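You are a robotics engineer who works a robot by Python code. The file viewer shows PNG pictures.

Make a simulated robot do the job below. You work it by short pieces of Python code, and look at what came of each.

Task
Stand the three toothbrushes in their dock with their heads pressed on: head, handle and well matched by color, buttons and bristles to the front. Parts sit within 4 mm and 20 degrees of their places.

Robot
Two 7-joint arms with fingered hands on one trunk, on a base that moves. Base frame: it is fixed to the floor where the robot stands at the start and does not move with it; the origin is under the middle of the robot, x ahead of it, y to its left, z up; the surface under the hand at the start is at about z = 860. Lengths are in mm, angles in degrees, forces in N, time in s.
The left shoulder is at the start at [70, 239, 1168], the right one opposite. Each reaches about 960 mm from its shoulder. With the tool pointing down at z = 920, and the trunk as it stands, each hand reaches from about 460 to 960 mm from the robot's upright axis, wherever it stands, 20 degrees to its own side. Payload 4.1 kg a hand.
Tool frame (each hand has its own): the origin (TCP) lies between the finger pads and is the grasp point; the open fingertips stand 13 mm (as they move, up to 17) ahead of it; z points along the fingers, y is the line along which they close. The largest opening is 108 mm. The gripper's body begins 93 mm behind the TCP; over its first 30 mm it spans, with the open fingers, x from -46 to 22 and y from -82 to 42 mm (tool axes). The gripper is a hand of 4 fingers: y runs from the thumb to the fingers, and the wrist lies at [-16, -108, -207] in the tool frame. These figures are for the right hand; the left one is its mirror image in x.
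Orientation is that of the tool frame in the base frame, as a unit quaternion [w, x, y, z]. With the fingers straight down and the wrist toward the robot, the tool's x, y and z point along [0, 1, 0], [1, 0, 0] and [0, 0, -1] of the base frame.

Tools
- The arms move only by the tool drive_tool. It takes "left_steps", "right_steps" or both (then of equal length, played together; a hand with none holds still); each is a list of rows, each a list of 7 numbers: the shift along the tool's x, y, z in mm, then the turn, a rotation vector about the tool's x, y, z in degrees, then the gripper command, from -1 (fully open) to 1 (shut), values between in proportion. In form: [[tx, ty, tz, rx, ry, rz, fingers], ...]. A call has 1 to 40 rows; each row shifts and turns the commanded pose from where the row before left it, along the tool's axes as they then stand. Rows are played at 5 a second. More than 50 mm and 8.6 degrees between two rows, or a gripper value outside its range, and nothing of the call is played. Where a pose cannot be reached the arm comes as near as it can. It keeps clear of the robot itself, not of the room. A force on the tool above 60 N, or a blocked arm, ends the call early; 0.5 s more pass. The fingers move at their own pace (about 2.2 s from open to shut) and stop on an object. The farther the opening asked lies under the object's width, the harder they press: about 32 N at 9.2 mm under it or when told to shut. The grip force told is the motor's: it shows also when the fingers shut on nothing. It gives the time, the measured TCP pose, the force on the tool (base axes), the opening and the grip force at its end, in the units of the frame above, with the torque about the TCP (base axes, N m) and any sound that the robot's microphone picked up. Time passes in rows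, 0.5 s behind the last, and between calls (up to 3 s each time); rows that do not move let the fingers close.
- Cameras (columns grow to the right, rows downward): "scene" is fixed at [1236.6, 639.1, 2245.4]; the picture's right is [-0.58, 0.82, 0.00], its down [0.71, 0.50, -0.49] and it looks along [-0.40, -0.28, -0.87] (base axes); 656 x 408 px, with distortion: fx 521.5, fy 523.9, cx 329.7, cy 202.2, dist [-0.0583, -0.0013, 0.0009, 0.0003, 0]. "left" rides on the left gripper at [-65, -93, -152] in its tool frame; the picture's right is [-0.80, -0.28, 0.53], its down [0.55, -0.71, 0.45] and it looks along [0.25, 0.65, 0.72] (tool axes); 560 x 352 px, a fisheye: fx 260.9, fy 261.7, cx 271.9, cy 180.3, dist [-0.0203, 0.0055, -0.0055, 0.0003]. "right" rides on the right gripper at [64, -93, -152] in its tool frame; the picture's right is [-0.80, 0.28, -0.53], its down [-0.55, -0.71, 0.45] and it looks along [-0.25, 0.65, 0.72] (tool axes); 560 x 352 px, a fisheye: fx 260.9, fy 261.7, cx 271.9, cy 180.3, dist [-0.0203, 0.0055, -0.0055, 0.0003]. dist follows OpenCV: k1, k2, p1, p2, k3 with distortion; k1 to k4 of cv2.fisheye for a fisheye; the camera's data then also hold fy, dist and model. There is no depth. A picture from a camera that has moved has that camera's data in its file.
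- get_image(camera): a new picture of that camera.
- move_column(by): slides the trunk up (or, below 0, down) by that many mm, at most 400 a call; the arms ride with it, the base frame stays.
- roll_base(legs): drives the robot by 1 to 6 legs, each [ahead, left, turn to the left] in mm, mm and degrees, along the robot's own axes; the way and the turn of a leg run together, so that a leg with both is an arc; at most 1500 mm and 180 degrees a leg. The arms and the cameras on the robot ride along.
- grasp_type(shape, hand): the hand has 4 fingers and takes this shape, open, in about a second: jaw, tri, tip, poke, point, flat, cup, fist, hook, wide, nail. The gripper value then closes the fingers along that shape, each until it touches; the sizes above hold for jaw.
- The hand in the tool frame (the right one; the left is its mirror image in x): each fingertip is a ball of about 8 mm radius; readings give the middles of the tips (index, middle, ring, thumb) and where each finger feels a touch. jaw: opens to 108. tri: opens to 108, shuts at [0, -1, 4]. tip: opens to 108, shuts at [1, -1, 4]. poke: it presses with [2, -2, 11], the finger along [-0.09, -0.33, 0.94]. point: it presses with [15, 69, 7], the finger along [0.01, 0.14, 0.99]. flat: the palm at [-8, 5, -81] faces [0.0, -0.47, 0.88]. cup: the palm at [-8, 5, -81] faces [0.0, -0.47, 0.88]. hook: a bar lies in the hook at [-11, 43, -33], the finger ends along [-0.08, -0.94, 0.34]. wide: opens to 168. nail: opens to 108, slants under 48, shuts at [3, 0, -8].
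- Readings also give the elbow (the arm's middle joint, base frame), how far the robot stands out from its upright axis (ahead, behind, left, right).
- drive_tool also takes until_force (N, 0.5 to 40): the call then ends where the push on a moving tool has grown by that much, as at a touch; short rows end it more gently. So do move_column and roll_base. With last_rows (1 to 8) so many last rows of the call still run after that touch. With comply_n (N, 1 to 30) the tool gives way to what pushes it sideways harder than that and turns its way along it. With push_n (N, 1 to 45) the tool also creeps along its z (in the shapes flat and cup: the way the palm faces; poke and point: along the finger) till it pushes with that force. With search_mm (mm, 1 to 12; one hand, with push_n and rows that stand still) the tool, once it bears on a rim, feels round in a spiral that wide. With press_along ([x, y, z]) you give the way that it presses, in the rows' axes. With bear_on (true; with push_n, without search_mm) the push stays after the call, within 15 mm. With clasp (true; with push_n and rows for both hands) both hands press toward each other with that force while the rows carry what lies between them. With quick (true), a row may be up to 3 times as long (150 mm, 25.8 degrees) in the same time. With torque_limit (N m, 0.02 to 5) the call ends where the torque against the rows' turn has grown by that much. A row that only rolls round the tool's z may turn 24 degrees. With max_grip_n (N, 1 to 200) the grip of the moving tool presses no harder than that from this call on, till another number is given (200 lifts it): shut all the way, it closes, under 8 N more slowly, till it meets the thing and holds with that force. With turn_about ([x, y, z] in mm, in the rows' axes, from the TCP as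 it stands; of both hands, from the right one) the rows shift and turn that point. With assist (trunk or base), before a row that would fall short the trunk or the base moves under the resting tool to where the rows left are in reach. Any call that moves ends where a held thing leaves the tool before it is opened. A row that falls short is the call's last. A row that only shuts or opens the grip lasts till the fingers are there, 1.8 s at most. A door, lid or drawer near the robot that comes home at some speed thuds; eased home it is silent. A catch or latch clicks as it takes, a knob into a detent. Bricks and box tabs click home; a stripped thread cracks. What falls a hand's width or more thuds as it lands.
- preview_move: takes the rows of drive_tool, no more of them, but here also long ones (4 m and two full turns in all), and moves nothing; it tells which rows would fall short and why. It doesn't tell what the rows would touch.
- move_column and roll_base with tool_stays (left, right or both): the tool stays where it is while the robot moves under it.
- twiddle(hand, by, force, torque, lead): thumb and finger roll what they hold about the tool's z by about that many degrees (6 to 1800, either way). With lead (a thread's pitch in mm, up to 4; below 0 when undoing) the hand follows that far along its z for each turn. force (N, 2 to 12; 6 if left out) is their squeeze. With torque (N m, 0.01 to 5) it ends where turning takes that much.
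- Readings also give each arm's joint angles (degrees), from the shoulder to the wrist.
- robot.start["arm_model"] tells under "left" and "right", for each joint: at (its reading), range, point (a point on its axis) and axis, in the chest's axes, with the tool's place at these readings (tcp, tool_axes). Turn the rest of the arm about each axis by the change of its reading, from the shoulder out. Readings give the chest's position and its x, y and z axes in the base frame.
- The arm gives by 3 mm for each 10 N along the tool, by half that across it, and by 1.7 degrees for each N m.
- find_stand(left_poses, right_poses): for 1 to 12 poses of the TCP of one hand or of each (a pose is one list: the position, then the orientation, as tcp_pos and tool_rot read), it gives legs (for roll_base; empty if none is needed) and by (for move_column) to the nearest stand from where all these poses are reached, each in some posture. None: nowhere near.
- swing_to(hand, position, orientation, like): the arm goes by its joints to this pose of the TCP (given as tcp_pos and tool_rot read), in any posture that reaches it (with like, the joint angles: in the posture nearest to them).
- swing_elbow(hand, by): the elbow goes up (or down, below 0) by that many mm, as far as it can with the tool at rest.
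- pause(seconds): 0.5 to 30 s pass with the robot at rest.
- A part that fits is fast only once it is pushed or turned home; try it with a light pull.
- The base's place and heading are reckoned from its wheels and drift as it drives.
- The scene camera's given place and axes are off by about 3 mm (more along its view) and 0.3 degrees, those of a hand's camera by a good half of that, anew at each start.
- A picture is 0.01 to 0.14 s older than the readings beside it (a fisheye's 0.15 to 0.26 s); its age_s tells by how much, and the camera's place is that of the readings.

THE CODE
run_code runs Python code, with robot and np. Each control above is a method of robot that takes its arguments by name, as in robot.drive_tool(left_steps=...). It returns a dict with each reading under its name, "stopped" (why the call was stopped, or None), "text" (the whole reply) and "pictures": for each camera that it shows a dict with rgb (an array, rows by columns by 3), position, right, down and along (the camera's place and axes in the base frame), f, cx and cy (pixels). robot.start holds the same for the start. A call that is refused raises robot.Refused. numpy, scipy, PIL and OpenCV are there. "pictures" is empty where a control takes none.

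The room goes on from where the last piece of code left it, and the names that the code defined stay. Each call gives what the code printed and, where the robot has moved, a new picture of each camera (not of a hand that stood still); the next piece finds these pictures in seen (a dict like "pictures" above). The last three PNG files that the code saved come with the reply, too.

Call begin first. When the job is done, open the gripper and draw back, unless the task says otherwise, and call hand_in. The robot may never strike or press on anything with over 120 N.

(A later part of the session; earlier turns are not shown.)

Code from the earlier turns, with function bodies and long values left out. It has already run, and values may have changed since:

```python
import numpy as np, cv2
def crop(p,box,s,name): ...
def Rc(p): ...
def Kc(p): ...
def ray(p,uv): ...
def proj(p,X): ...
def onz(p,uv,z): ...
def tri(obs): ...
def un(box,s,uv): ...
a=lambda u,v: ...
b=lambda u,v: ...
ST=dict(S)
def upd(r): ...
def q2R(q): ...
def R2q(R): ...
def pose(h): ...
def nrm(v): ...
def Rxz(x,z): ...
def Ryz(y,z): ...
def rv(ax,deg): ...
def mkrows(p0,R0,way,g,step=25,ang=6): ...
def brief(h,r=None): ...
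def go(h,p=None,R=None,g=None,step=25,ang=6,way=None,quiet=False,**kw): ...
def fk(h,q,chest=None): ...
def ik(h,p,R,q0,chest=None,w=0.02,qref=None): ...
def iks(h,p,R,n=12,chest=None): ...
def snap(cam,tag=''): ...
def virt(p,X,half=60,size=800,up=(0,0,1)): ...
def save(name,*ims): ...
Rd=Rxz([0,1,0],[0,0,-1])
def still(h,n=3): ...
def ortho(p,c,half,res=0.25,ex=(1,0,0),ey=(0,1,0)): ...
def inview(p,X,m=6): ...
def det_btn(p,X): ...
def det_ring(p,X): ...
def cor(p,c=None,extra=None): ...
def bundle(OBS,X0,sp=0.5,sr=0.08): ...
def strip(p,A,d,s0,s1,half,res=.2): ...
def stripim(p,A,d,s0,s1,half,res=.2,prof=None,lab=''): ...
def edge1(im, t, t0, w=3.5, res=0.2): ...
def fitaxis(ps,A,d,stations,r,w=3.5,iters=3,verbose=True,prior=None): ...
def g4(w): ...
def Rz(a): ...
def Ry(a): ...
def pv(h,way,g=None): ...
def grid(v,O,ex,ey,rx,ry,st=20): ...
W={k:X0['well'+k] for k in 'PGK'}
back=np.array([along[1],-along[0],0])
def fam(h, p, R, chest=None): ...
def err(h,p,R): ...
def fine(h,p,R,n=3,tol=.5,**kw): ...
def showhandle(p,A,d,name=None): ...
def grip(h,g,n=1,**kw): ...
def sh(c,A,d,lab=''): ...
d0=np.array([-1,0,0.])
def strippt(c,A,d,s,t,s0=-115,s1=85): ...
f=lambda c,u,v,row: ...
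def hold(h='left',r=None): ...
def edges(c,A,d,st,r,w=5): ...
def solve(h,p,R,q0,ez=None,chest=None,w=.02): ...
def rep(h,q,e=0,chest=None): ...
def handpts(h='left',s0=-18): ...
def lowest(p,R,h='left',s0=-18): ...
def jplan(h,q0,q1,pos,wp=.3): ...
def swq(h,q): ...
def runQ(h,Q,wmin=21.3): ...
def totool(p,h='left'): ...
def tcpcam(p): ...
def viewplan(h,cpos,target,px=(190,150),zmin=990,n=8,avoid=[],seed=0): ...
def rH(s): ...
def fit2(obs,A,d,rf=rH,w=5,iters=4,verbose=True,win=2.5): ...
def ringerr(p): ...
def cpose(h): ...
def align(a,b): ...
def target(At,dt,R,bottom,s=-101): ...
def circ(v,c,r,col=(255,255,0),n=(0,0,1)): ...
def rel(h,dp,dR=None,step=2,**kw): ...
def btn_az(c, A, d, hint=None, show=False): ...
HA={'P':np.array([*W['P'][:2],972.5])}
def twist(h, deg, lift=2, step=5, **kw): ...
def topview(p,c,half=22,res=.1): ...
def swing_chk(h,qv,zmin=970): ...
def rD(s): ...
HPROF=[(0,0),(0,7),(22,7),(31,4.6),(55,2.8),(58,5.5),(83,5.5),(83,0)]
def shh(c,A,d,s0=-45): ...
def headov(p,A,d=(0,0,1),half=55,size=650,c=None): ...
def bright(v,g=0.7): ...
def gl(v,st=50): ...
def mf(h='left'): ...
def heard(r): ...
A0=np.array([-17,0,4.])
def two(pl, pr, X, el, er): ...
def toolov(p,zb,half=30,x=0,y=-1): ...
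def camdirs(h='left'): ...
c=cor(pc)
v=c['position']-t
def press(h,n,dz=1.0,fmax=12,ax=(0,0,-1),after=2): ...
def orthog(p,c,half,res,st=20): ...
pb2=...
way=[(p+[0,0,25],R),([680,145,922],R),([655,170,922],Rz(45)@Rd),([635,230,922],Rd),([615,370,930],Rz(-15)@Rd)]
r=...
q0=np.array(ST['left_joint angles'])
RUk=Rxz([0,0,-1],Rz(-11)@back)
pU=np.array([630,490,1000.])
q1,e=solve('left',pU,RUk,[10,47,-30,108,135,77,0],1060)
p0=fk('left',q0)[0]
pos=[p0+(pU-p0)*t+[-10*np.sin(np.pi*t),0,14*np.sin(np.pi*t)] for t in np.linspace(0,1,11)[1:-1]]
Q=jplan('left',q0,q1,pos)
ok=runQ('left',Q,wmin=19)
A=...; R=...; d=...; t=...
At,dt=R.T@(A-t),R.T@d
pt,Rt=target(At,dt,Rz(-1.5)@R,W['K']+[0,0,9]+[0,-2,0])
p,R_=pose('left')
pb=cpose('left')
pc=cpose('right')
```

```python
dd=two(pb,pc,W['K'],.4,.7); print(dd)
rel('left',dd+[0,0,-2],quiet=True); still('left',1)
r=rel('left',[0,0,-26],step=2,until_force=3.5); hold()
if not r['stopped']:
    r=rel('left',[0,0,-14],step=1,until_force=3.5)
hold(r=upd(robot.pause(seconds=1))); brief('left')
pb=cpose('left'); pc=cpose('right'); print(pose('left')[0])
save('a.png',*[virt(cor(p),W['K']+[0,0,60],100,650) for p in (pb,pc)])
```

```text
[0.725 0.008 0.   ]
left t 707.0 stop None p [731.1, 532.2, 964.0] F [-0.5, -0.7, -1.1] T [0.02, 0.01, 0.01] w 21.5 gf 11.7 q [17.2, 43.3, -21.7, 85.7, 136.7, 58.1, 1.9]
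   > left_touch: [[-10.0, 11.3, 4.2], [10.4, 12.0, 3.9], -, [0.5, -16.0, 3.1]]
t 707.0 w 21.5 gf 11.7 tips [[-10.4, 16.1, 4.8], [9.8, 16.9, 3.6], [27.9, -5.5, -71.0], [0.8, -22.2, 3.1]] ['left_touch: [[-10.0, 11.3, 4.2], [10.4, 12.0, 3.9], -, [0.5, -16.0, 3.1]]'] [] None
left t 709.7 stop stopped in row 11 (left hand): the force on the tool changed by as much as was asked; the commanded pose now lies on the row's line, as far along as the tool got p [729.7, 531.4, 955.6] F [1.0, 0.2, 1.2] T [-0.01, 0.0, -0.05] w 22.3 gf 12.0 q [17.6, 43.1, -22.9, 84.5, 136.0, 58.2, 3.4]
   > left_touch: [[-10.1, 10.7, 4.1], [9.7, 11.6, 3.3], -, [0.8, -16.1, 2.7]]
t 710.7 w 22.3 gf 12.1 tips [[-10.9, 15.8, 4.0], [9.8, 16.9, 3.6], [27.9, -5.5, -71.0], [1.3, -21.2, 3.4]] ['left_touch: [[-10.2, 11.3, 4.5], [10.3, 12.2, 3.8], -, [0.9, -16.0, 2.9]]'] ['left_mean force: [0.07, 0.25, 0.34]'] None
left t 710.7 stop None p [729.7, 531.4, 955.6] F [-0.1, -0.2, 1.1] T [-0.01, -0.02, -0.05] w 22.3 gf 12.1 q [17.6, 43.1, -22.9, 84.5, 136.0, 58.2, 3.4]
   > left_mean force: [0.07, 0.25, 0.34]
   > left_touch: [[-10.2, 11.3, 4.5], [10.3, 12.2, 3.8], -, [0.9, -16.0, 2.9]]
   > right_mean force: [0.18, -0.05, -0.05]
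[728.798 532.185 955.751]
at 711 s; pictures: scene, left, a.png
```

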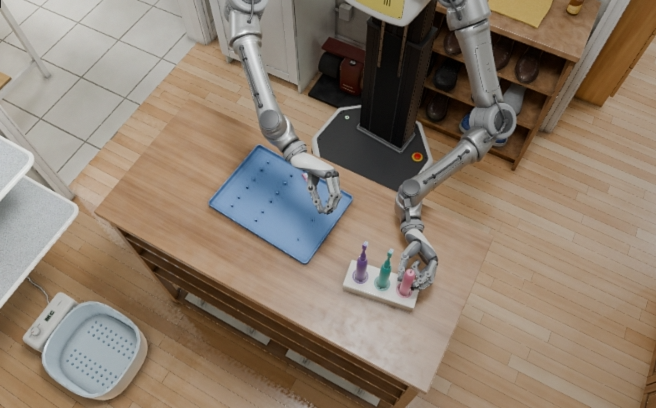

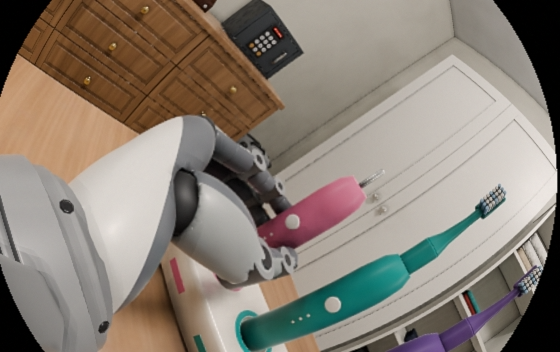

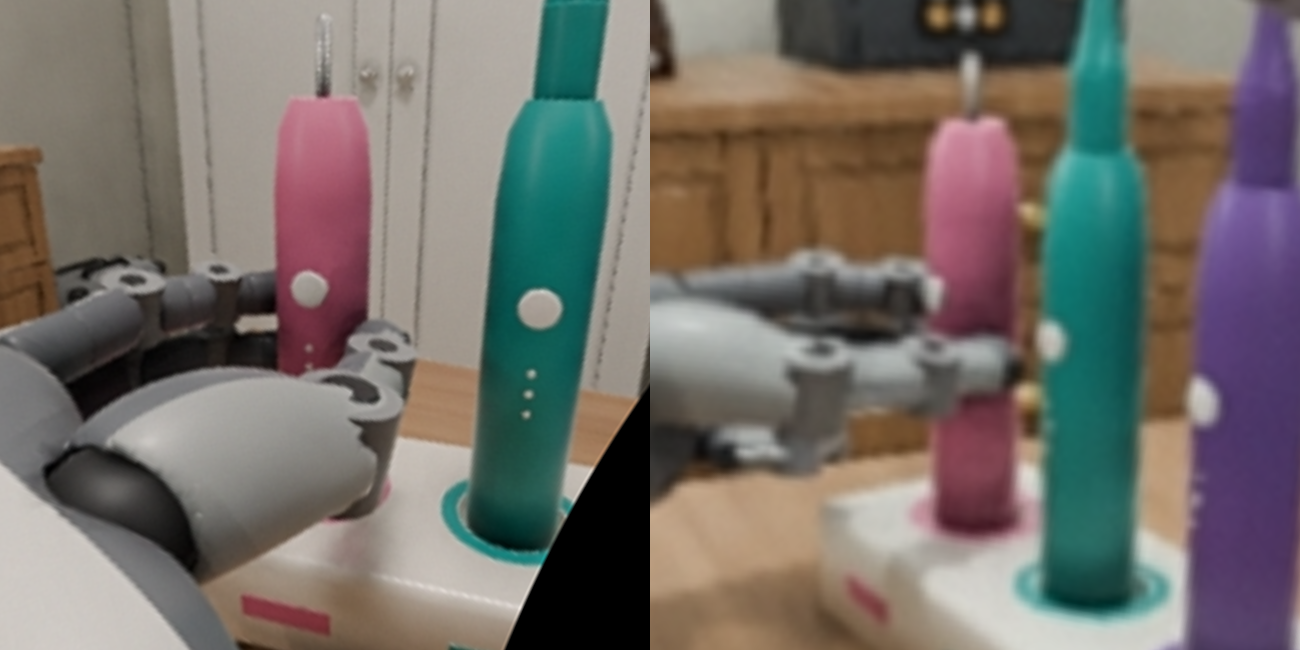

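```python
grip('left',g4(44),3)
p,R=pose('left')
go('left',way=[(p+[0,0,5]-30*R[:,2],R),(p+[0,0,30]-100*R[:,2],R),(p+[0,50,40]-110*R[:,2],R)],step=8,until_force=3); still('left')
pb=cpose('left'); pc=cpose('right')
for k in 'KGP':
    A,d=fit2([(cor(pb),[-30,-20,10,20,30]),(cor(pc),[-60,-50,-30,10,20,30])],HA[k],[0,0,1]); print(k,btn_az(cor(pb),A,d,hint=196)[:-1])
save('a.png',virt(cor(pb),W['G']+[0,0,110],135,1100))
```

```text
left t 712.4 stop None p [729.7, 531.4, 955.6] F [-0.8, 0.1, -0.2] T [-0.02, 0.0, -0.02] w 43.5 gf 0.0 q [17.6, 43.1, -22.9, 84.5, 136.0, 58.2, 3.4]
   > left_mean force: [-0.02, -0.12, 0.23]
   > right_mean force: [0.07, 0.12, 0.01]
[[-10.4, 29.0, 4.3], [10.4, 28.6, 5.9], [27.0, -7.9, -60.6], [1.9, -30.3, 2.4]]
left t 719.0 stop None p [620.1, 573.8, 997.6] F [0.4, 0.1, 0.4] T [-0.01, 0.01, 0.01] w 43.5 gf 0.0 q [0.9, 55.3, -16.1, 105.2, 142.6, 62.4, 3.1]
A [735.3 528.9 972.5] d [ 0.    -0.004  1.   ] res [-0.1  0.1 -0.   0.  -0.   0.2 -0.2 -0.1  0.3 -0.9  0.1] dw [-2.1 -1.9 -1.7 -1.8 -0.8 -2.9  1.6  1.5  1.7 -0.4  2.1]
K (np.float64(197.8), np.float64(3.0), 'cam az', 193, 'span', 39)
code9:21: RuntimeWarning: invalid value encountered in scalar divide
  m=np.abs(t-t0)<w; gg=g[m]; ww=np.clip(gg-.5*gg.max(),0,None); return (t[m]*ww).sum()/ww.sum()
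Traceback (most recent call last):
  File "code94", line 7, in <module>
    A,d=fit2([(cor(pb),[-30,-20,10,20,30]),(cor(pc),[-60,-50,-30,10,20,30])],HA[k],[0,0,1]); print(k,btn_az(cor(pb),A,d,hint=196)[:-1])
        ~~~~^^^^^^^^^^^^^^^^^^^^^^^^^^^^^^^^^^^^^^^^^^^^^^^^^^^^^^^^^^^^^^^^^^^^^^^^^^^^^^^
  File "code34", line 13, in fit2
    x=least_squares(lambda x:np.r_[M@x-y,.01*x[:2],.3*x[2:]],np.zeros(4),loss='soft_l1',f_scale=.2).x
      ~~~~~~~~~~~~~^^^^^^^^^^^^^^^^^^^^^^^^^^^^^^^^^^^^^^^^^^^^^^^^^^^^^^^^^^^^^^^^^^^^^^^^^^^^^^^^
ValueError: Residuals are not finite in the initial point.
at 720 s; pictures: scene, left
```

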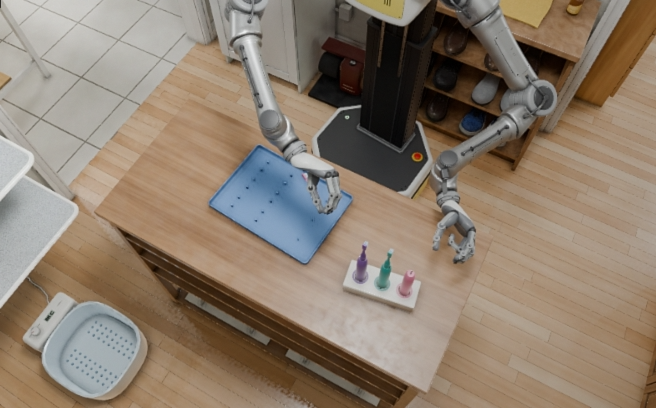

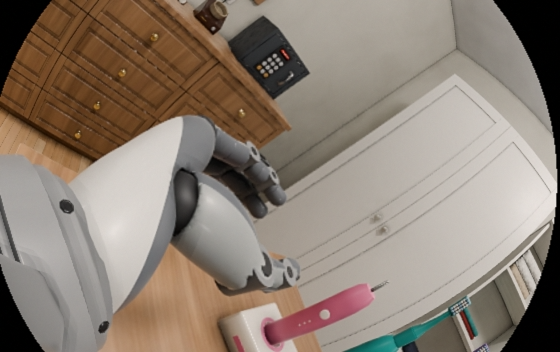

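```python
topK=np.array([735.3,529.7,1042.])
Rm=Rxz([0,0,-1],Rz(-90)@back)
for ez in [1050,1120,1190,1260]:
    for q0_ in ([30,60,-30,80,140,-50,0],[30,60,-30,80,-40,50,160],[30,60,-30,80,-40,50,-160]):
        q,e=solve('left',topK+[0,0,15],Rm,q0_,ez); rep('left',q,e)
print(ST['chest position'],ST['left_joint angles'])
```

```text
[ 36.  35.  42.  47.  88. -77.   7.] e 12.7 m 38.0 elb [ 312.  453. 1100.] wr [ 560.  685. 1044.]
   [ 35.  39.  24.  22. -68.  73. 162.] e 17.0 m 10.0 elb [ 311.  465. 1110.] wr [ 555.  680. 1045.]
   [  29.   33.   37.   45.  -91.   69. -171.] e 57.2 m 1.0 elb [ 279.  448. 1066.] wr [ 536.  657. 1088.]
   [ 40.  39.  41.  37.  91. -79.   2.] e 4.3 m 35.0 elb [ 326.  467. 1130.] wr [ 569.  694. 1042.]
   [  47.   45. -125.    5.   79.   80.  149.] e 4.3 m 3.0 elb [ 333.  460. 1130.] wr [ 569.  694. 1042.]
   [  29.   35.   34.   43.  -88.   69. -171.] e 57.4 m 1.0 elb [ 280.  457. 1075.] wr [ 541.  662. 1093.]
   [ 46.  48.  15.  17. 116. -77. -10.] e 0.7 m 15.0 elb [ 342.  492. 1190.] wr [ 573.  698. 1041.]
   [  52.   54. -116.   27.   70.   75.  138.] e 0.9 m 25.0 elb [ 334.  499. 1189.] wr [ 573.  698. 1041.]
   [  30.   38.   29.   41.  -84.   68. -171.] e 58.6 m 1.0 elb [ 281.  468. 1085.] wr [ 546.  667. 1098.]
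   [ 53.  49.  34.   3.  94. -80. -16.] e 5.9 m 1.0 elb [ 358.  495. 1232.] wr [ 569.  694. 1047.]
   [  63.   55. -145.   41.   93.   80.  129.] e 7.5 m 2.0 elb [ 358.  498. 1240.] wr [ 567.  692. 1047.]
   [  30.   41.   22.   39.  -79.   67. -171.] e 61.0 m 1.0 elb [ 280.  480. 1096.] wr [ 551.  671. 1105.]
[5.6, 3.3, 1319.2] [0.9, 55.3, -16.1, 105.2, 142.6, 62.5, 3.1]
at 720 s; pictures: none, as the robot has not moved
```

```python
qvT2=viewplan('right',[560,-260,1090],[610,130,880],zmin=1000,n=2)
swing_chk('right',qvT2)
cpose('left'); go('left',[610,470,1100],step=20)
q0=np.array(ST['left_joint angles']); ph=np.array([640,260,1060.])
q1,e=solve('left',ph,Rz(-10)@Rd,[47,55,-48,113,45,-75,50],1180); rep('left',q1,e)
p0=fk('left',q0)[0]
Q=jplan('left',q0,q1,[p0+(ph-p0)*t+[-20,0,20] for t in (.25,.5,.75)])
for q in Q: swq('left',q)
r=upd(robot.move_column(by=-140,tool_stays='both')); brief('left',r); brief('right',r); print(ST['chest position'])
Rk=Rz(-22.6)@Rd
cpose('left'); go('left',[680,150,985],Rz(-22.6)@Ry(12)@Rd,step=15); still('left'); pa=cpose('left')
go('left',[620,140,950],Rk,step=15); still('left'); pb=cpose('left'); pc=cpose('right')
save('a.png',orthog(pa,[605,118,870.5],55,.17,10),orthog(pb,[605,118,870.5],55,.17,10))
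save('b.png',virt(cor(pc),[605,118,870],60,700))
```

```text
2 [  96.   53. -121.   86. -149.  -35. -157.] tcp [ 655. -106. 1038.] cam [ 561. -260. 1095.] wr [ 607. -289. 1176.] elb [ 420. -417. 1422.] z [ 0.46  0.42 -0.78]
2 [  96.   53. -121.   86. -149.  -35. -157.] tcp [ 655. -106. 1038.] cam [ 561. -260. 1095.] wr [ 607. -289. 1176.] elb [ 420. -417. 1422.] z [ 0.46  0.42 -0.78]
[[729.0, 265.0, 1076.0], [735.0, 219.0, 1071.0], [737.0, 172.0, 1066.0], [735.0, 124.0, 1060.0], [728.0, 75.0, 1054.0], [717.0, 27.0, 1049.0], [701.0, -19.0, 1044.0], [680.0, -64.0, 1040.0], [655.0, -106.0, 1038.0]]
dt 2.0 dq [-2.  1.  3.  1. -4.  2.  2.] p [654.7, -106.0, 1036.8] w 7.6 [] None
left t 723.9 stop None p [611.1, 470.2, 1101.1] F [-0.2, -0.4, 0.4] T [-0.01, -0.01, 0.02] w 43.5 gf 0.0 q [5.2, 55.0, -15.3, 125.4, 150.0, 80.6, -13.0]
   [ 39.  57. -39. 120.  43. -77.  49.] e 0.0 m 24.0 elb [ 296.  523. 1180.] wr [ 536.  295. 1267.]
[ 619.  416. 1118.] x [ 0.21  0.36 -0.91] z [ 0.85 -0.52 -0.01] low 1003 [ -1.  67. -20. 120. 123.  42.   3.] elb [  97.  587. 1161.]
[ 617.  348. 1098.] x [ 0.32  0.62 -0.72] z [ 0.43 -0.77 -0.47] low 1022 [  5.  74. -22. 116.  96.   4.  18.] elb [ 123.  602. 1209.]
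[ 624.  303. 1073.] x [ 0.33  0.84 -0.42] z [ 0.11 -0.48 -0.87] low 1019 [ 21.  70. -27. 117.  69. -36.  34.] elb [ 193.  586. 1207.]
[ 640.  260. 1060.] x [0.17 0.98 0.  ] z [-0.  0. -1.] low 1032 [ 39.  57. -39. 120.  43. -77.  49.] elb [ 296.  523. 1180.]
dt 1.4 dq [-0.  0.  0.  1.  0.  0. -0.] p [619.5, 415.8, 1118.6] w 43.8 [] None
dt 1.5 dq [ 1.  3. -2.  1.  4.  2. -2.] p [615.4, 347.4, 1099.5] w 43.8 [] None
dt 1.3 dq [-0.  0.  0.  1. -1. -0.  1.] p [624.5, 302.4, 1074.8] w 43.8 [] None
dt 1.4 dq [-0. -0.  0.  1. -0. -1.  0.] p [641.1, 258.1, 1060.8] w 43.8 [] None
left t 732.1 stop None p [641.0, 259.4, 1062.3] F [0.7, -0.1, 0.0] T [0.0, -0.01, 0.0] w 43.8 gf 0.1 q [52.0, 60.9, -32.0, 122.4, 58.7, -89.4, 49.9]
right t 732.1 stop None p [655.0, -105.4, 1039.6] F [-0.4, 0.2, 0.0] T [-0.04, 0.0, -0.02] w 7.6 gf 0.0 q [113.9, 59.2, -124.3, 93.6, -153.8, -36.0, -141.7]
[4.9, 0.9, 1181.9]
left t 735.1 stop None p [681.4, 150.5, 985.0] F [0.4, 0.1, 0.4] T [0.01, 0.02, 0.01] w 43.8 gf 0.0 q [60.7, 44.1, -44.4, 104.8, 60.7, -89.8, 39.5]
left t 737.3 stop None p [620.8, 140.7, 949.7] F [-0.4, -0.3, 0.2] T [0.02, -0.01, -0.03] w 43.8 gf 0.0 q [47.8, 47.9, -44.5, 123.7, 44.8, -83.5, 47.9]
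at 738 s; pictures: scene, right, left, a.png, b.png
```

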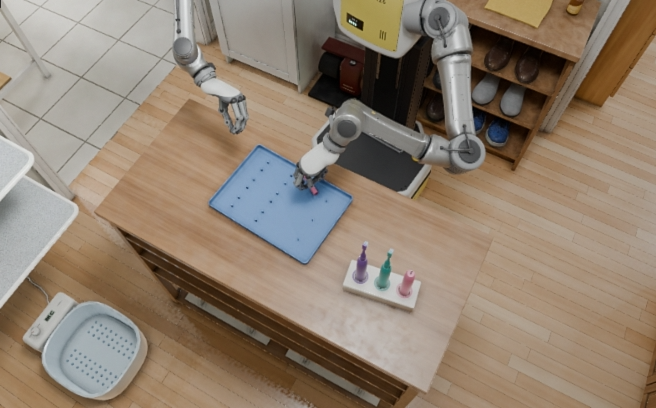

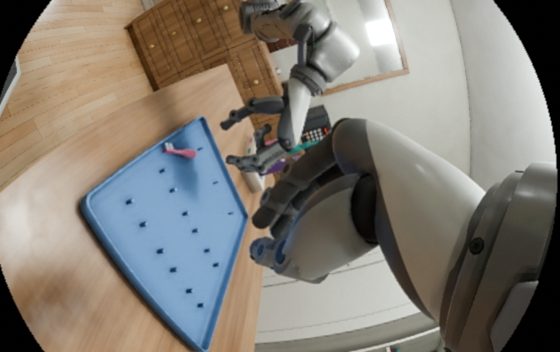

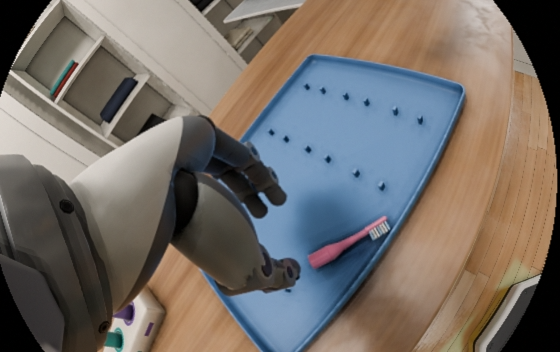

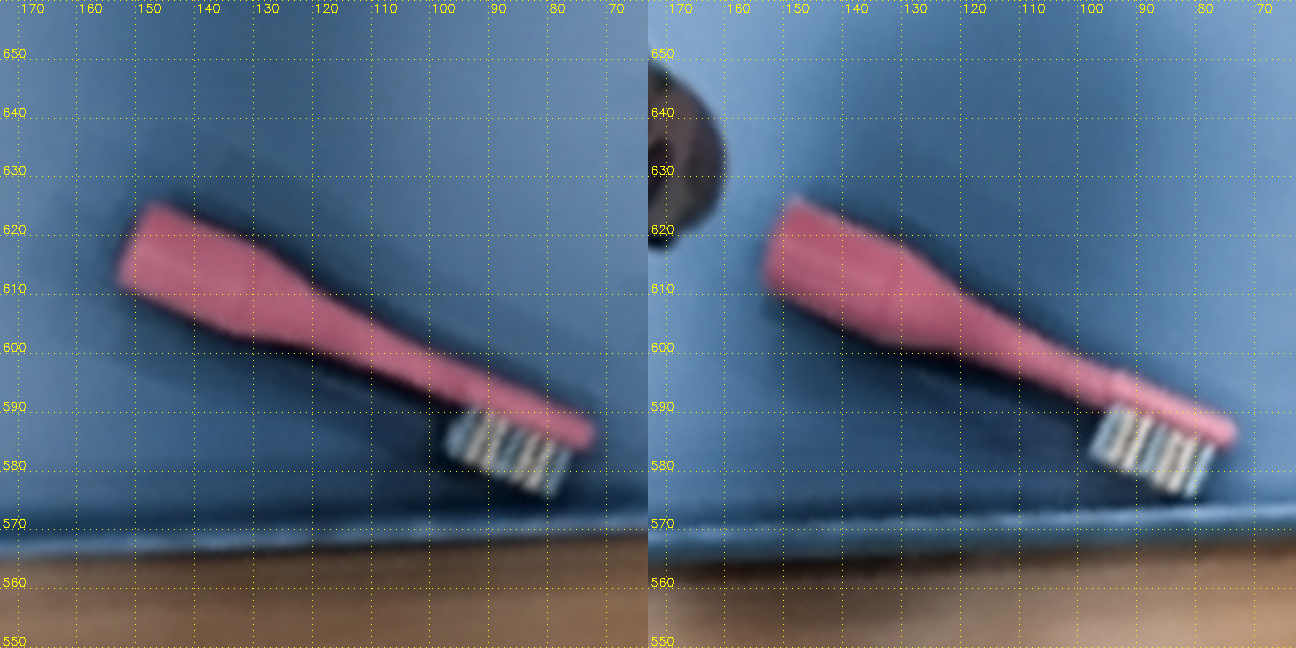

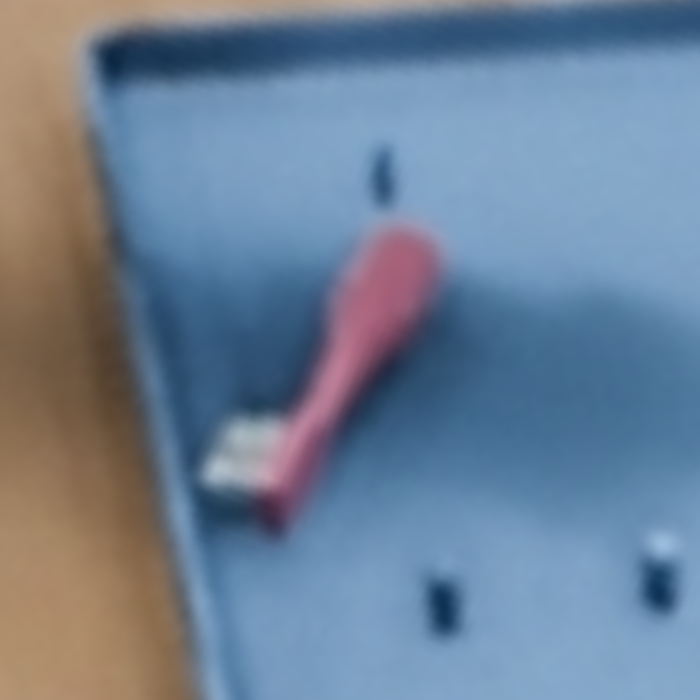

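```python
dh=nrm([-32.7,-77.5,0]); Bh=np.array([618.7,150.0,871.]); Rk=Rxz(-dh,[0,0,-1]); pk=Bh+13*dh
pk[2]=877
go('left',pk+[0,0,22],Rk,step=8,g=g4(28),until_force=3); still('left',2); cpose('left'); print(err('left',pk+[0,0,22],Rk))
go('left',pk+[0,0,4],Rk,step=3,until_force=3); still('left',2)
pa=cpose('left'); print(pose('left')[0])
def shl(p,zt,x0=13,y=0): return stripim(totool(p),np.array([x0,y,zt]),[-1,0,0],-25,95,22,res=.12,prof=HPROF)
save('a.png',shl(pa,pose('left')[0][2]-871))
```

```text
left t 740.5 stop None p [615.1, 138.7, 897.7] F [0.2, 0.0, -0.3] T [-0.01, -0.01, -0.01] w 26.8 gf 0.1 q [42.6, 46.3, -47.2, 122.5, 38.2, -79.1, 47.4]
(array([ 0.1, -1.3,  0.5]), array([ 0.01, -0.03,  0.11]))
left t 742.5 stop None p [616.7, 137.2, 880.2] F [-0.2, 0.2, 1.0] T [-0.01, -0.01, 0.02] w 26.8 gf 0.1 q [41.3, 45.5, -48.2, 121.2, 36.4, -77.7, 47.1]
[615.964 137.348 881.713]
at 743 s; pictures: scene, left, a.png
```

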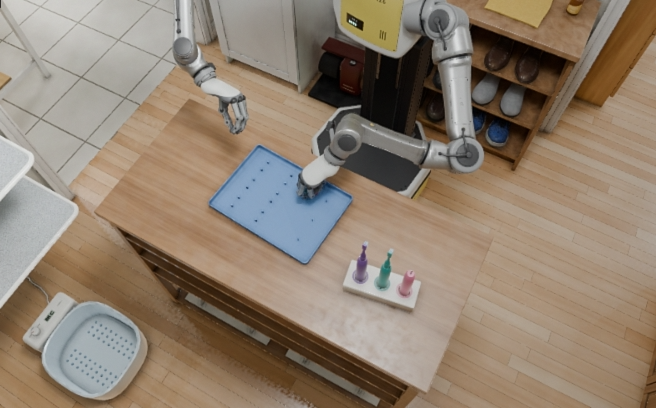

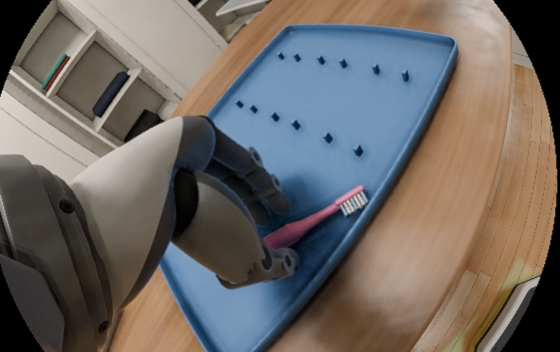

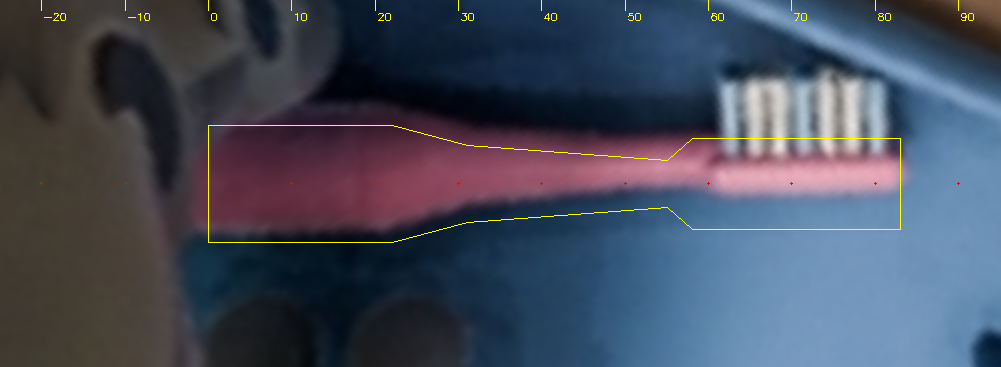

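```python
p,R=pose('left'); rel('left',-1.7*R[:,1]+0.5*R[:,0],quiet=True)
r=rel('left',[0,0,-9],step=.7,until_force=2.5); still('left',3); hold()
r=grip('left',1.0,8,max_grip_n=7,push_n=2); hold(r=upd(robot.pause(seconds=1)))
pa=cpose('left'); print(pose('left')[0])
rel('left',[0,0,11],step=2); hold(r=upd(robot.pause(seconds=3)))
pb=cpose('left'); pc=cpose('right')
save('a.png',np.vstack([shl(pa,5.5),shl(pb,5.5)])); save('b.png',bright(virt(cor(pc),[605,118,885],60,700)))
```

```text
left t 746.2 stop stopped in row 10 (left hand): the force on the tool changed by as much as was asked; the commanded pose now lies on the row's line, as far along as the tool got p [613.7, 138.5, 876.8] F [-0.7, 0.4, 0.0] T [0.0, 0.03, -0.01] w 27.6 gf 0.0 q [40.7, 45.6, -48.3, 121.4, 35.8, -77.3, 47.0]
   > left_touch: [-, -, -, [-1.3, -25.3, 12.0]]
t 746.8 w 27.1 gf 0.1 tips [[-9.8, 21.5, 4.2], [9.4, 22.4, 5.0], [27.0, -7.9, -60.6], [1.5, -22.5, 2.7]] [] ['left_mean force: [0.11, -0.04, 0.39]'] None
left t 749.3 stop None p [614.1, 138.2, 876.8] F [0.3, 0.5, 1.7] T [0.0, 0.02, 0.0] w 7.7 gf 7.4 q [40.7, 45.5, -48.3, 121.3, 35.9, -77.3, 47.0]
   > left_mean force: [-0.06, 0.65, 2.53]
   > left_touch: [[-8.2, 5.9, 4.2], [8.9, 4.0, 3.1], -, [-0.1, -11.5, 6.3]]
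   > right_mean force: [-0.01, -0.07, 0.07]
[[-9.1, 10.7, 3.8], [10.0, 10.5, 3.4], [27.2, -5.4, -71.0], [0.0, -14.8, 3.3]]
t 750.3 w 8.8 gf 7.1 tips [[-9.1, 10.7, 3.8], [9.8, 10.2, 5.2], [27.2, -5.4, -71.0], [0.0, -14.8, 3.3]] ['left_touch: [[-8.4, 5.5, 5.4], [10.9, 5.4, 7.1], -, [0.8, -9.3, 3.0]]'] ['left_mean force: [0.46, 0.22, 2.14]'] None
[612.184 137.038 877.357]
left t 752.0 stop None p [613.6, 137.9, 887.8] F [-0.4, 0.1, -0.9] T [-0.01, 0.01, -0.01] w 8.1 gf 7.2 q [41.5, 45.9, -47.7, 122.1, 37.0, -78.3, 47.2]
   > left_touch: [[-8.1, 4.3, 4.8], [8.6, 3.8, 3.8], -, [0.8, -9.0, 3.8]]
t 755.0 w 8.3 gf 7.1 tips [[-9.1, 10.7, 3.8], [9.8, 10.2, 5.2], [27.2, -5.4, -71.0], [0.0, -14.8, 3.3]] ['left_touch: [[-8.0, 5.3, 5.5], [9.3, 3.9, 4.4], -, [1.6, -9.1, 3.9]]'] ['left_mean force: [0.01, 0.01, -0.05]'] None
at 755 s; pictures: scene, left, a.png, b.png
```

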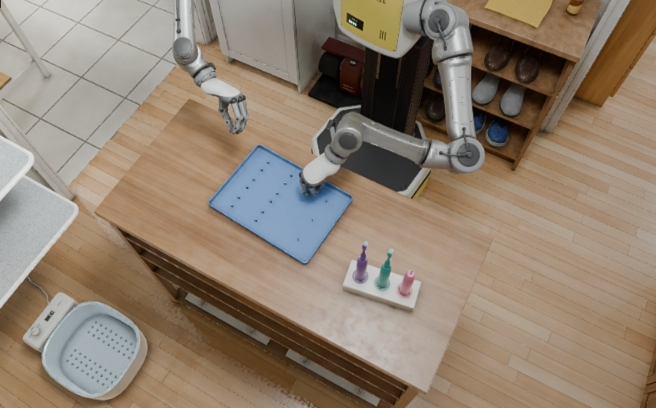

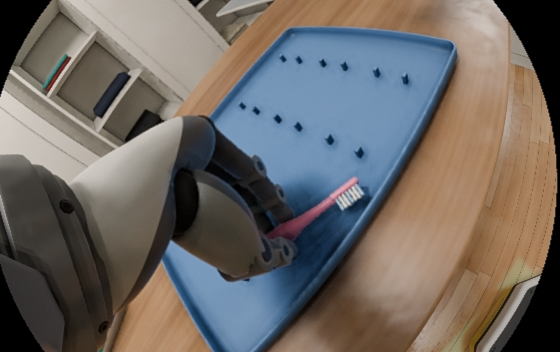

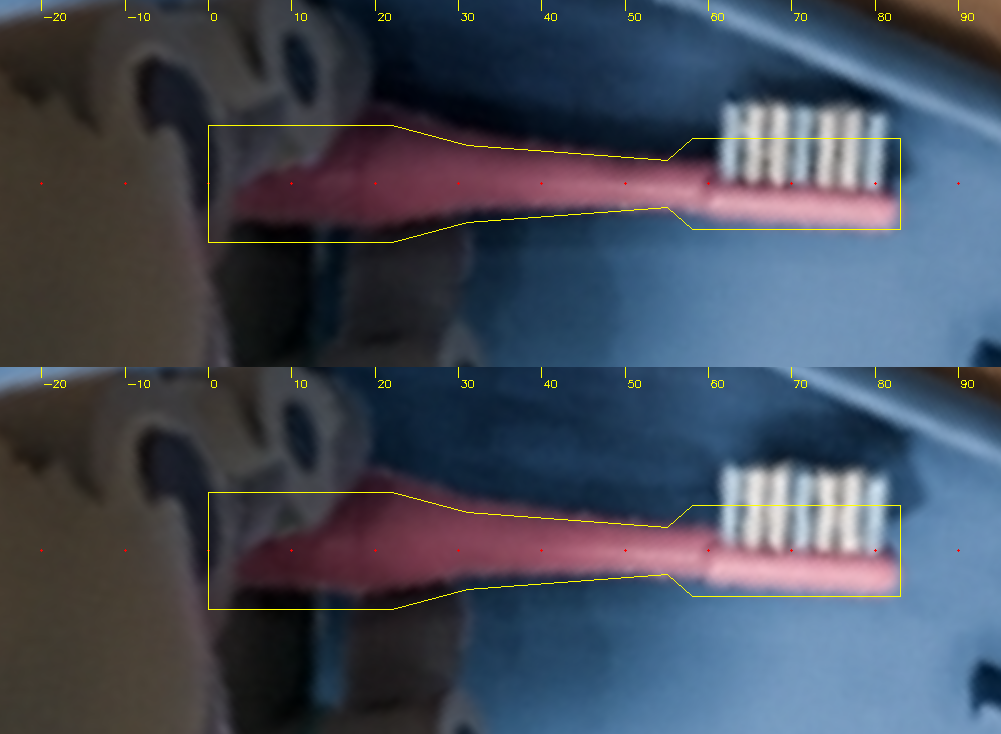

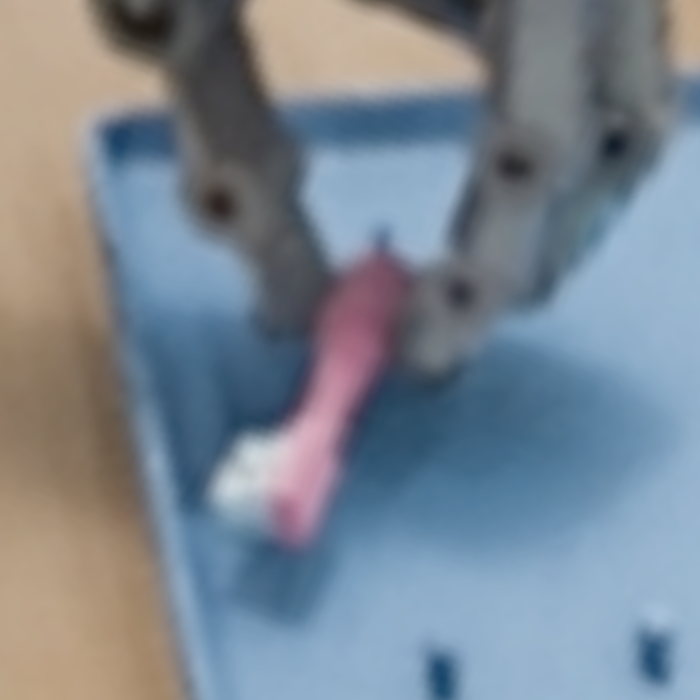

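```python
for P_ in ([680,200,980],[640,400,1040],[640,600,1075],topK+[0,0,35],topK+[0,0,0]):
    for ez in [1060,1130]:
        q,e=solve('left',np.array(P_,float),Rm,[45,55,-30,80,130,-60,0],ez); print(P_,end=''); rep('left',q,e)
p,R=pose('left')
pv('left',[(p+[20,20,50],R),([680,200,990],Rm),([640,400,1040],Rm),([640,600,1075],Rm),(topK+[0,0,35]-60*Rm[:,2],Rm),(topK+[0,0,35],Rm),(topK+[0,0,0],Rm)])
```

```text
[680, 200, 980]   [ 33.  65. -45. 110. 130.  10.  29.] e 0.1 m 34.0 elb [ 249.  557. 1060.] wr [519. 369. 964.]
[680, 200, 980]   [ 50.  71. -73. 112. 114.  27.  52.] e 0.0 m 32.0 elb [ 285.  558. 1130.] wr [519. 369. 964.]
[640, 400, 1040]   [  9.  70.  -5.  98. 148. -26.  15.] e 0.0 m 16.0 elb [ 140.  594. 1060.] wr [ 479.  569. 1024.]
[640, 400, 1040]   [ 12.  77. -13.  96. 163. -25.   4.] e 5.6 m 1.0 elb [ 147.  604. 1101.] wr [ 478.  569. 1032.]
[640, 600, 1075]   [ 20.  66.  12.  59. 137. -66.  15.] e 0.0 m 27.0 elb [ 193.  580. 1060.] wr [ 479.  769. 1059.]
[640, 600, 1075]   [ 25.  76. -13.  53. 163. -63.   3.] e 1.2 m 1.0 elb [ 192.  597. 1120.] wr [ 479.  769. 1060.]
[ 735.3  529.7 1077. ]   [ 34.  60.   2.  56. 130. -59.  17.] e 0.0 m 34.0 elb [ 267.  548. 1060.] wr [ 574.  699. 1061.]
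[ 735.3  529.7 1077. ]   [ 42.  70. -29.  49. 163. -55.   2.] e 0.6 m 1.0 elb [ 268.  567. 1125.] wr [ 574.  699. 1062.]
[ 735.3  529.7 1042. ]   [ 35.  60.  -4.  51. 137. -59.  10.] e 0.0 m 27.0 elb [ 270.  545. 1060.] wr [ 574.  699. 1026.]
[ 735.3  529.7 1042. ]   [ 42.  68. -30.  45. 163. -57.  -1.] e 2.3 m 1.0 elb [ 278.  558. 1111.] wr [ 575.  700. 1029.]
every row is in reach
left fingertips at the last pose, as now bent (base frame): [[746.0, 528.0, 1051.0], [745.0, 527.0, 1033.0], [709.0, 595.0, 1015.0], [721.0, 522.0, 1042.0]]
at 755 s; pictures: scene
```

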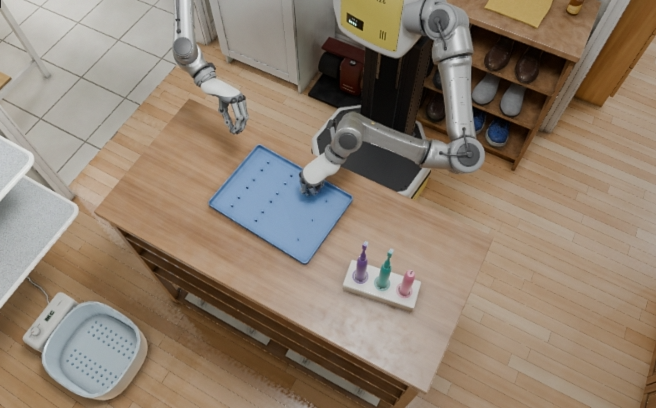

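```python
go('left',[640,180,945],step=8); hold()
q0=np.array(ST['left_joint angles']); pU=np.array([630,400,1020.])
q1,e=solve('left',pU,Rm,[9,66,-2,98,140,-28,15],1035); rep('left',q0); rep('left',q1,e)
p0=fk('left',q0)[0]
Q=jplan('left',q0,q1,[p0+(pU-p0)*t+[0,-20*np.sin(np.pi*t),10*np.sin(np.pi*t)] for t in np.linspace(0,1,9)[1:-1]])
ok=runQ('left',Q,wmin=5.5); still('left'); hold(); pa=cpose('left')
save('a.png',np.vstack([shl(pb,5.5),shl(pa,5.5)]))
```

```text
left t 757.5 stop None p [642.0, 178.8, 943.7] F [0.1, 0.3, -0.3] T [0.0, 0.04, 0.0] w 8.2 gf 7.2 q [45.8, 51.0, -42.1, 120.4, 46.8, -78.9, 43.0]
   > left_touch: [[-7.8, 4.6, 4.8], [9.1, 3.8, 3.7], -, [1.4, -8.5, 4.1]]
t 757.5 w 8.2 gf 7.2 tips [[-9.1, 10.7, 3.8], [9.4, 10.6, 5.0], [27.2, -5.4, -71.0], [0.0, -14.8, 3.3]] ['left_touch: [[-7.8, 4.6, 4.8], [9.1, 3.8, 3.7], -, [1.4, -8.5, 4.1]]'] [] None
   [ 46.  51. -42. 120.  47. -79.  43.] e 0.0 m 24.0 elb [ 339.  485. 1045.] wr [ 542.  232. 1155.]
   [  6.  66.  -2.  99. 143. -27.  17.] e 0.0 m 21.0 elb [ 129.  586. 1035.] wr [ 469.  569. 1004.]
[638. 197. 960.] x [ 0.38  0.91 -0.18] z [-0.06 -0.17 -0.98] low 926 [ 42.  55. -35. 118.  59. -72.  40.] elb [ 316.  508. 1048.]
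[636. 218. 973.] x [ 0.35  0.86 -0.37] z [-0.1  -0.36 -0.93] low 923 [ 38.  58. -28. 116.  71. -65.  37.] elb [ 290.  528. 1050.]
[635. 242. 984.] x [ 0.3   0.78 -0.54] z [-0.12 -0.54 -0.84] low 921 [ 33.  61. -22. 113.  82. -59.  33.] elb [ 263.  545. 1050.]
[634. 268. 994.] x [ 0.24  0.67 -0.7 ] z [-0.1  -0.7  -0.71] low 918 [ 28.  63. -17. 109.  94. -52.  30.] elb [ 235.  559. 1049.]
[ 633.  298. 1002.] x [ 0.16  0.53 -0.83] z [-0.05 -0.84 -0.55] low 916 [ 22.  65. -12. 106. 106. -46.  27.] elb [ 207.  570. 1046.]
[ 632.  330. 1009.] x [ 0.09  0.37 -0.92] z [ 0.03 -0.93 -0.37] low 916 [ 17.  66.  -8. 103. 118. -39.  23.] elb [ 180.  578. 1043.]
[ 631.  363. 1015.] x [ 0.04  0.19 -0.98] z [ 0.15 -0.97 -0.18] low 918 [ 11.  66.  -5. 101. 130. -33.  20.] elb [ 153.  583. 1039.]
[ 630.  400. 1020.] x [-0. -0. -1.] z [ 0.28 -0.96 -0.  ] low 922 [  6.  66.  -2.  99. 143. -27.  17.] elb [ 129.  586. 1035.]
dt 0.9 dq [ 0.  0.  0.  1. -0. -1.  1.] p [637.7, 197.0, 959.7] w 7.8 ['left_touch: [[-7.7, 5.5, 4.6], [9.5, 4.6, 3.6], -, [1.5, -9.4, 3.6]]'] None
dt 1.1 dq [-0.  0.  0.  1. -0. -0.  1.] p [636.5, 217.7, 973.0] w 7.7 ['left_touch: [[-7.4, 5.3, 5.4], [8.2, 3.1, 3.8], -, [0.7, -8.9, 4.1]]'] None
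dt 1.0 dq [-0. -0.  1.  1. -0. -1.  0.] p [633.7, 241.4, 984.4] w 7.4 ['left_touch: [[-7.7, 4.8, 4.5], [8.3, 5.0, 3.7], -, [0.9, -9.3, 4.2]]'] None
dt 1.7 dq [-0.  0.  1.  1. -1. -0.  1.] p [633.0, 267.2, 994.2] w 7.5 ['left_touch: [[-7.7, 5.5, 4.9], [9.2, 4.2, 3.8], -, [0.8, -9.4, 4.1]]'] None
dt 0.9 dq [-1. -1.  1.  1. -1. -1.  1.] p [633.2, 298.4, 999.7] w 7.9 ['left_touch: [[-8.1, 4.6, 5.1], [8.7, 3.8, 4.0], -, [1.2, -9.2, 4.5]]'] None
dt 0.9 dq [-1. -1.  2.  1. -2. -1.  2.] p [632.7, 331.6, 1007.4] w 8.7 ['left_touch: [[-8.0, 4.9, 5.4], [9.2, 4.3, 4.2], -, [1.1, -9.1, 4.1]]'] None
dt 0.9 dq [-1. -1.  2.  1. -3. -1.  2.] p [629.9, 365.2, 1015.2] w 7.4 ['left_touch: [[-8.3, 5.1, 4.7], [8.8, 3.7, 4.4], -, [0.4, -9.1, 3.6]]'] None
dt 1.1 dq [-0.  0.  0.  1. -0.  0.  1.] p [631.1, 399.8, 1020.6] w 7.3 ['left_touch: [[-8.0, 5.0, 5.4], [8.9, 3.9, 4.1], -, [1.5, -9.7, 3.8]]'] None
t 767.1 w 7.9 gf 7.0 tips [[-9.1, 10.7, 3.8], [9.4, 10.6, 5.0], [27.2, -5.4, -71.0], [0.3, -15.7, 2.7]] ['left_touch: [[-7.9, 5.2, 4.9], [9.2, 4.3, 4.1], -, [1.7, -8.6, 3.8]]'] ['left_mean force: [0.09, -0.04, -0.19]'] None
at 767 s; pictures: scene, left, a.png
```

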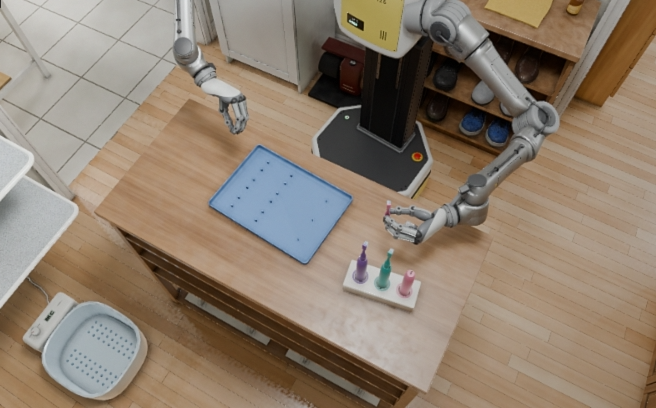

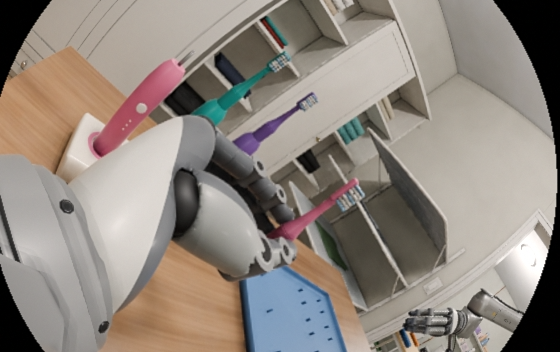

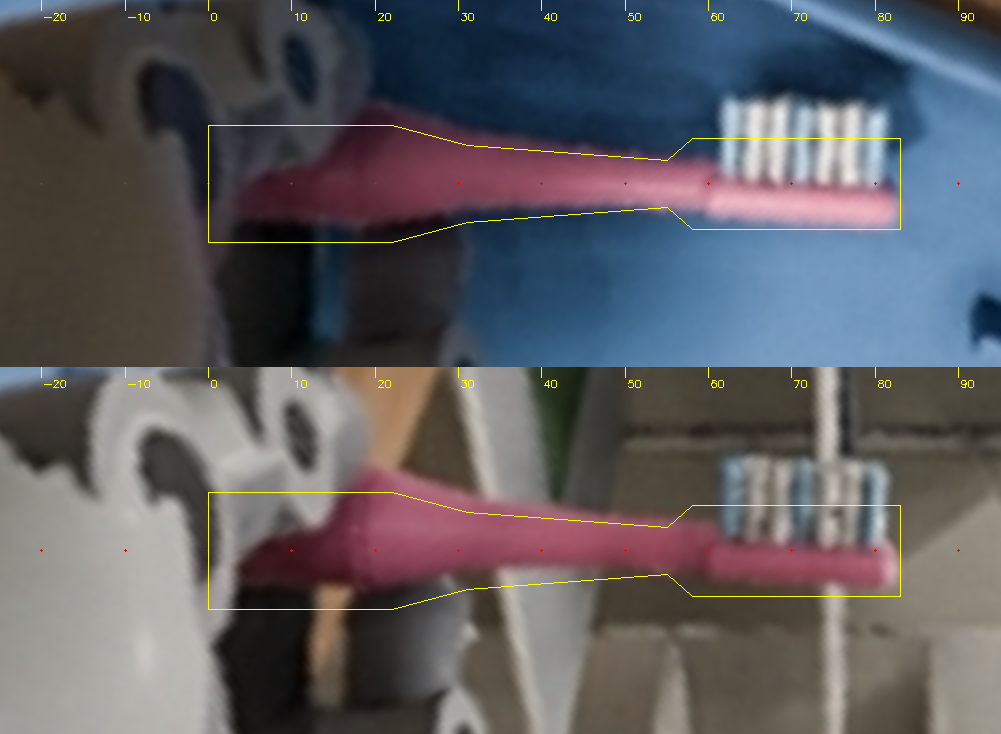

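```python
av=[(np.array([630,400,1040]),80),(np.array([590,450,1020]),80),(np.array([500,520,1080]),70),(np.array([770,411,1080]),90)]
qvF=viewplan('right',[395,290,1070],[630,400,1060],px=(190,150),avoid=av,zmin=960,n=4)
swing_chk('right',qvF); still('right')
pa=cpose('left'); pc=cpose('right'); t,R=pose('left')
c=cor(pc); v=c['position']-t; print('cam az',np.degrees(np.arctan2(v[1],v[0]))%360,np.linalg.norm(v))
save('a.png',gl(bright(virt(c,t+[0,0,58],26,650),.8)),gl(bright(virt(c,t+[0,0,25],60,650))))
```

```text
8 [ 135.   -8. -101.   81. -147.   75. -125.] tcp [ 571.  328. 1133.] cam [ 396.  289. 1072.] wr [ 347.  264. 1153.] elb [ 328.   21. 1382.] z [ 0.97 -0.2  -0.15]
8 [ 135.   -8. -101.   81. -147.   75. -125.] tcp [ 571.  328. 1133.] cam [ 396.  289. 1072.] wr [ 347.  264. 1153.] elb [ 328.   21. 1382.] z [ 0.97 -0.2  -0.15]
8 [ 135.   -8. -101.   81. -147.   75. -125.] tcp [ 571.  328. 1133.] cam [ 396.  289. 1072.] wr [ 347.  264. 1153.] elb [ 328.   21. 1382.] z [ 0.97 -0.2  -0.15]
[[652.0, -108.0, 1040.0], [692.0, -42.0, 1054.0], [717.0, 25.0, 1072.0], [728.0, 92.0, 1091.0], [723.0, 156.0, 1109.0], [703.0, 214.0, 1124.0], [670.0, 264.0, 1134.0], [625.0, 302.0, 1137.0], [571.0, 328.0, 1133.0]]
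Traceback (most recent call last):
  File "code101", line 4, in <module>
    swing_chk('right',qvF); still('right')
    ~~~~~~~~~^^^^^^^^^^^^^
  File "code48", line 8, in swing_chk
    return swq(h,qv)
  File "code28", line 21, in swq
    r=upd(robot.swing_to(hand=h,position=p.tolist(),orientation=R2q(R),like=[float(a) for a in q]))
          ~~~~~~~~~~~~~~^^^^^^^^^^^^^^^^^^^^^^^^^^^^^^^^^^^^^^^^^^^^^^^^^^^^^^^^^^^^^^^^^^^^^^^^^^
Refused: it found no way there; nothing moved
at 767 s; pictures: scene
```

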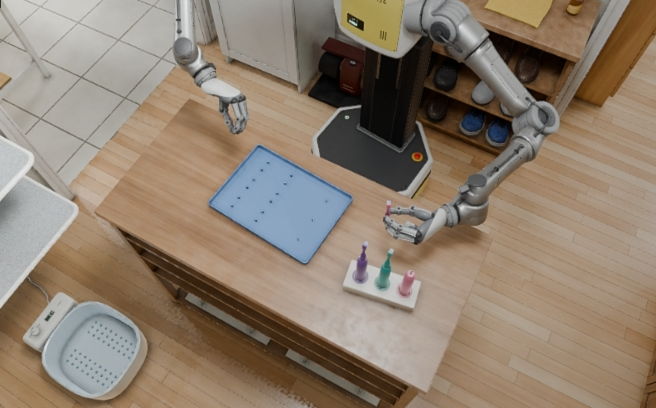

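```python
av=[(np.array([630,400,1050]),90),(np.array([590,450,1020]),80),(np.array([500,520,1080]),70),(np.array([770,411,1080]),90)]
qvF=viewplan('right',[510,150,1060],[630,400,1055],px=(190,150),avoid=av,zmin=960,n=1)
swing_chk('right',qvF); still('right')
pa=cpose('left'); pc=cpose('right'); t,R=pose('left')
c=cor(pc); v=c['position']-t; print('cam az',np.degrees(np.arctan2(v[1],v[0]))%360,np.linalg.norm(v))
cl_,cr_=totool(pa),totool(pc)
Ak,dk=fit2([(cl_,[26,34,40,46,52]),(cr_,[26,34,40,46,52])],[13,-3,4.5],[-1,.06,0],rf=rD,w=2.5,win=1.5)
save('a.png',gl(bright(virt(c,t+[0,0,58],26,650),.8)),gl(bright(virt(c,t+[0,0,25],60,650))))
save('b.png',np.vstack([stripim(c_,Ak,dk,-15,95,20,res=.11,prof=HPROF) for c_ in (cl_,cr_)]))
```

```text
5 [  71.   19.  -61.   78. -144.   11. -137.] tcp [ 653.  274. 1027.] cam [ 516.  148. 1063.] wr [ 564.   63. 1073.] elb [ 459. -255. 1084.] z [ 0.28  0.72 -0.63]
[[652.0, -108.0, 1040.0], [664.0, -45.0, 1029.0], [669.0, 17.0, 1020.0], [668.0, 78.0, 1015.0], [664.0, 133.0, 1013.0], [659.0, 181.0, 1015.0], [654.0, 221.0, 1019.0], [652.0, 252.0, 1024.0], [653.0, 274.0, 1027.0]]
dt 2.2 dq [-1.  0.  1.  1.  1.  1. -2.] p [652.7, 274.3, 1025.6] w 7.6 [] None
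cam az 245.18883540674548 281.193174905289
A [12.9 -4.1  6.5] d [-0.997  0.074  0.016] res [ 0.  -0.2  0.1  0.1 -0.1 -0.2  0.2  0.1 -0.  -0.1] dw [ 0.7 -1.1 -0.8 -0.1  0.3 -0.4 -1.8 -1.9 -1.7 -0.9]
at 770 s; pictures: scene, right, a.png, b.png
```

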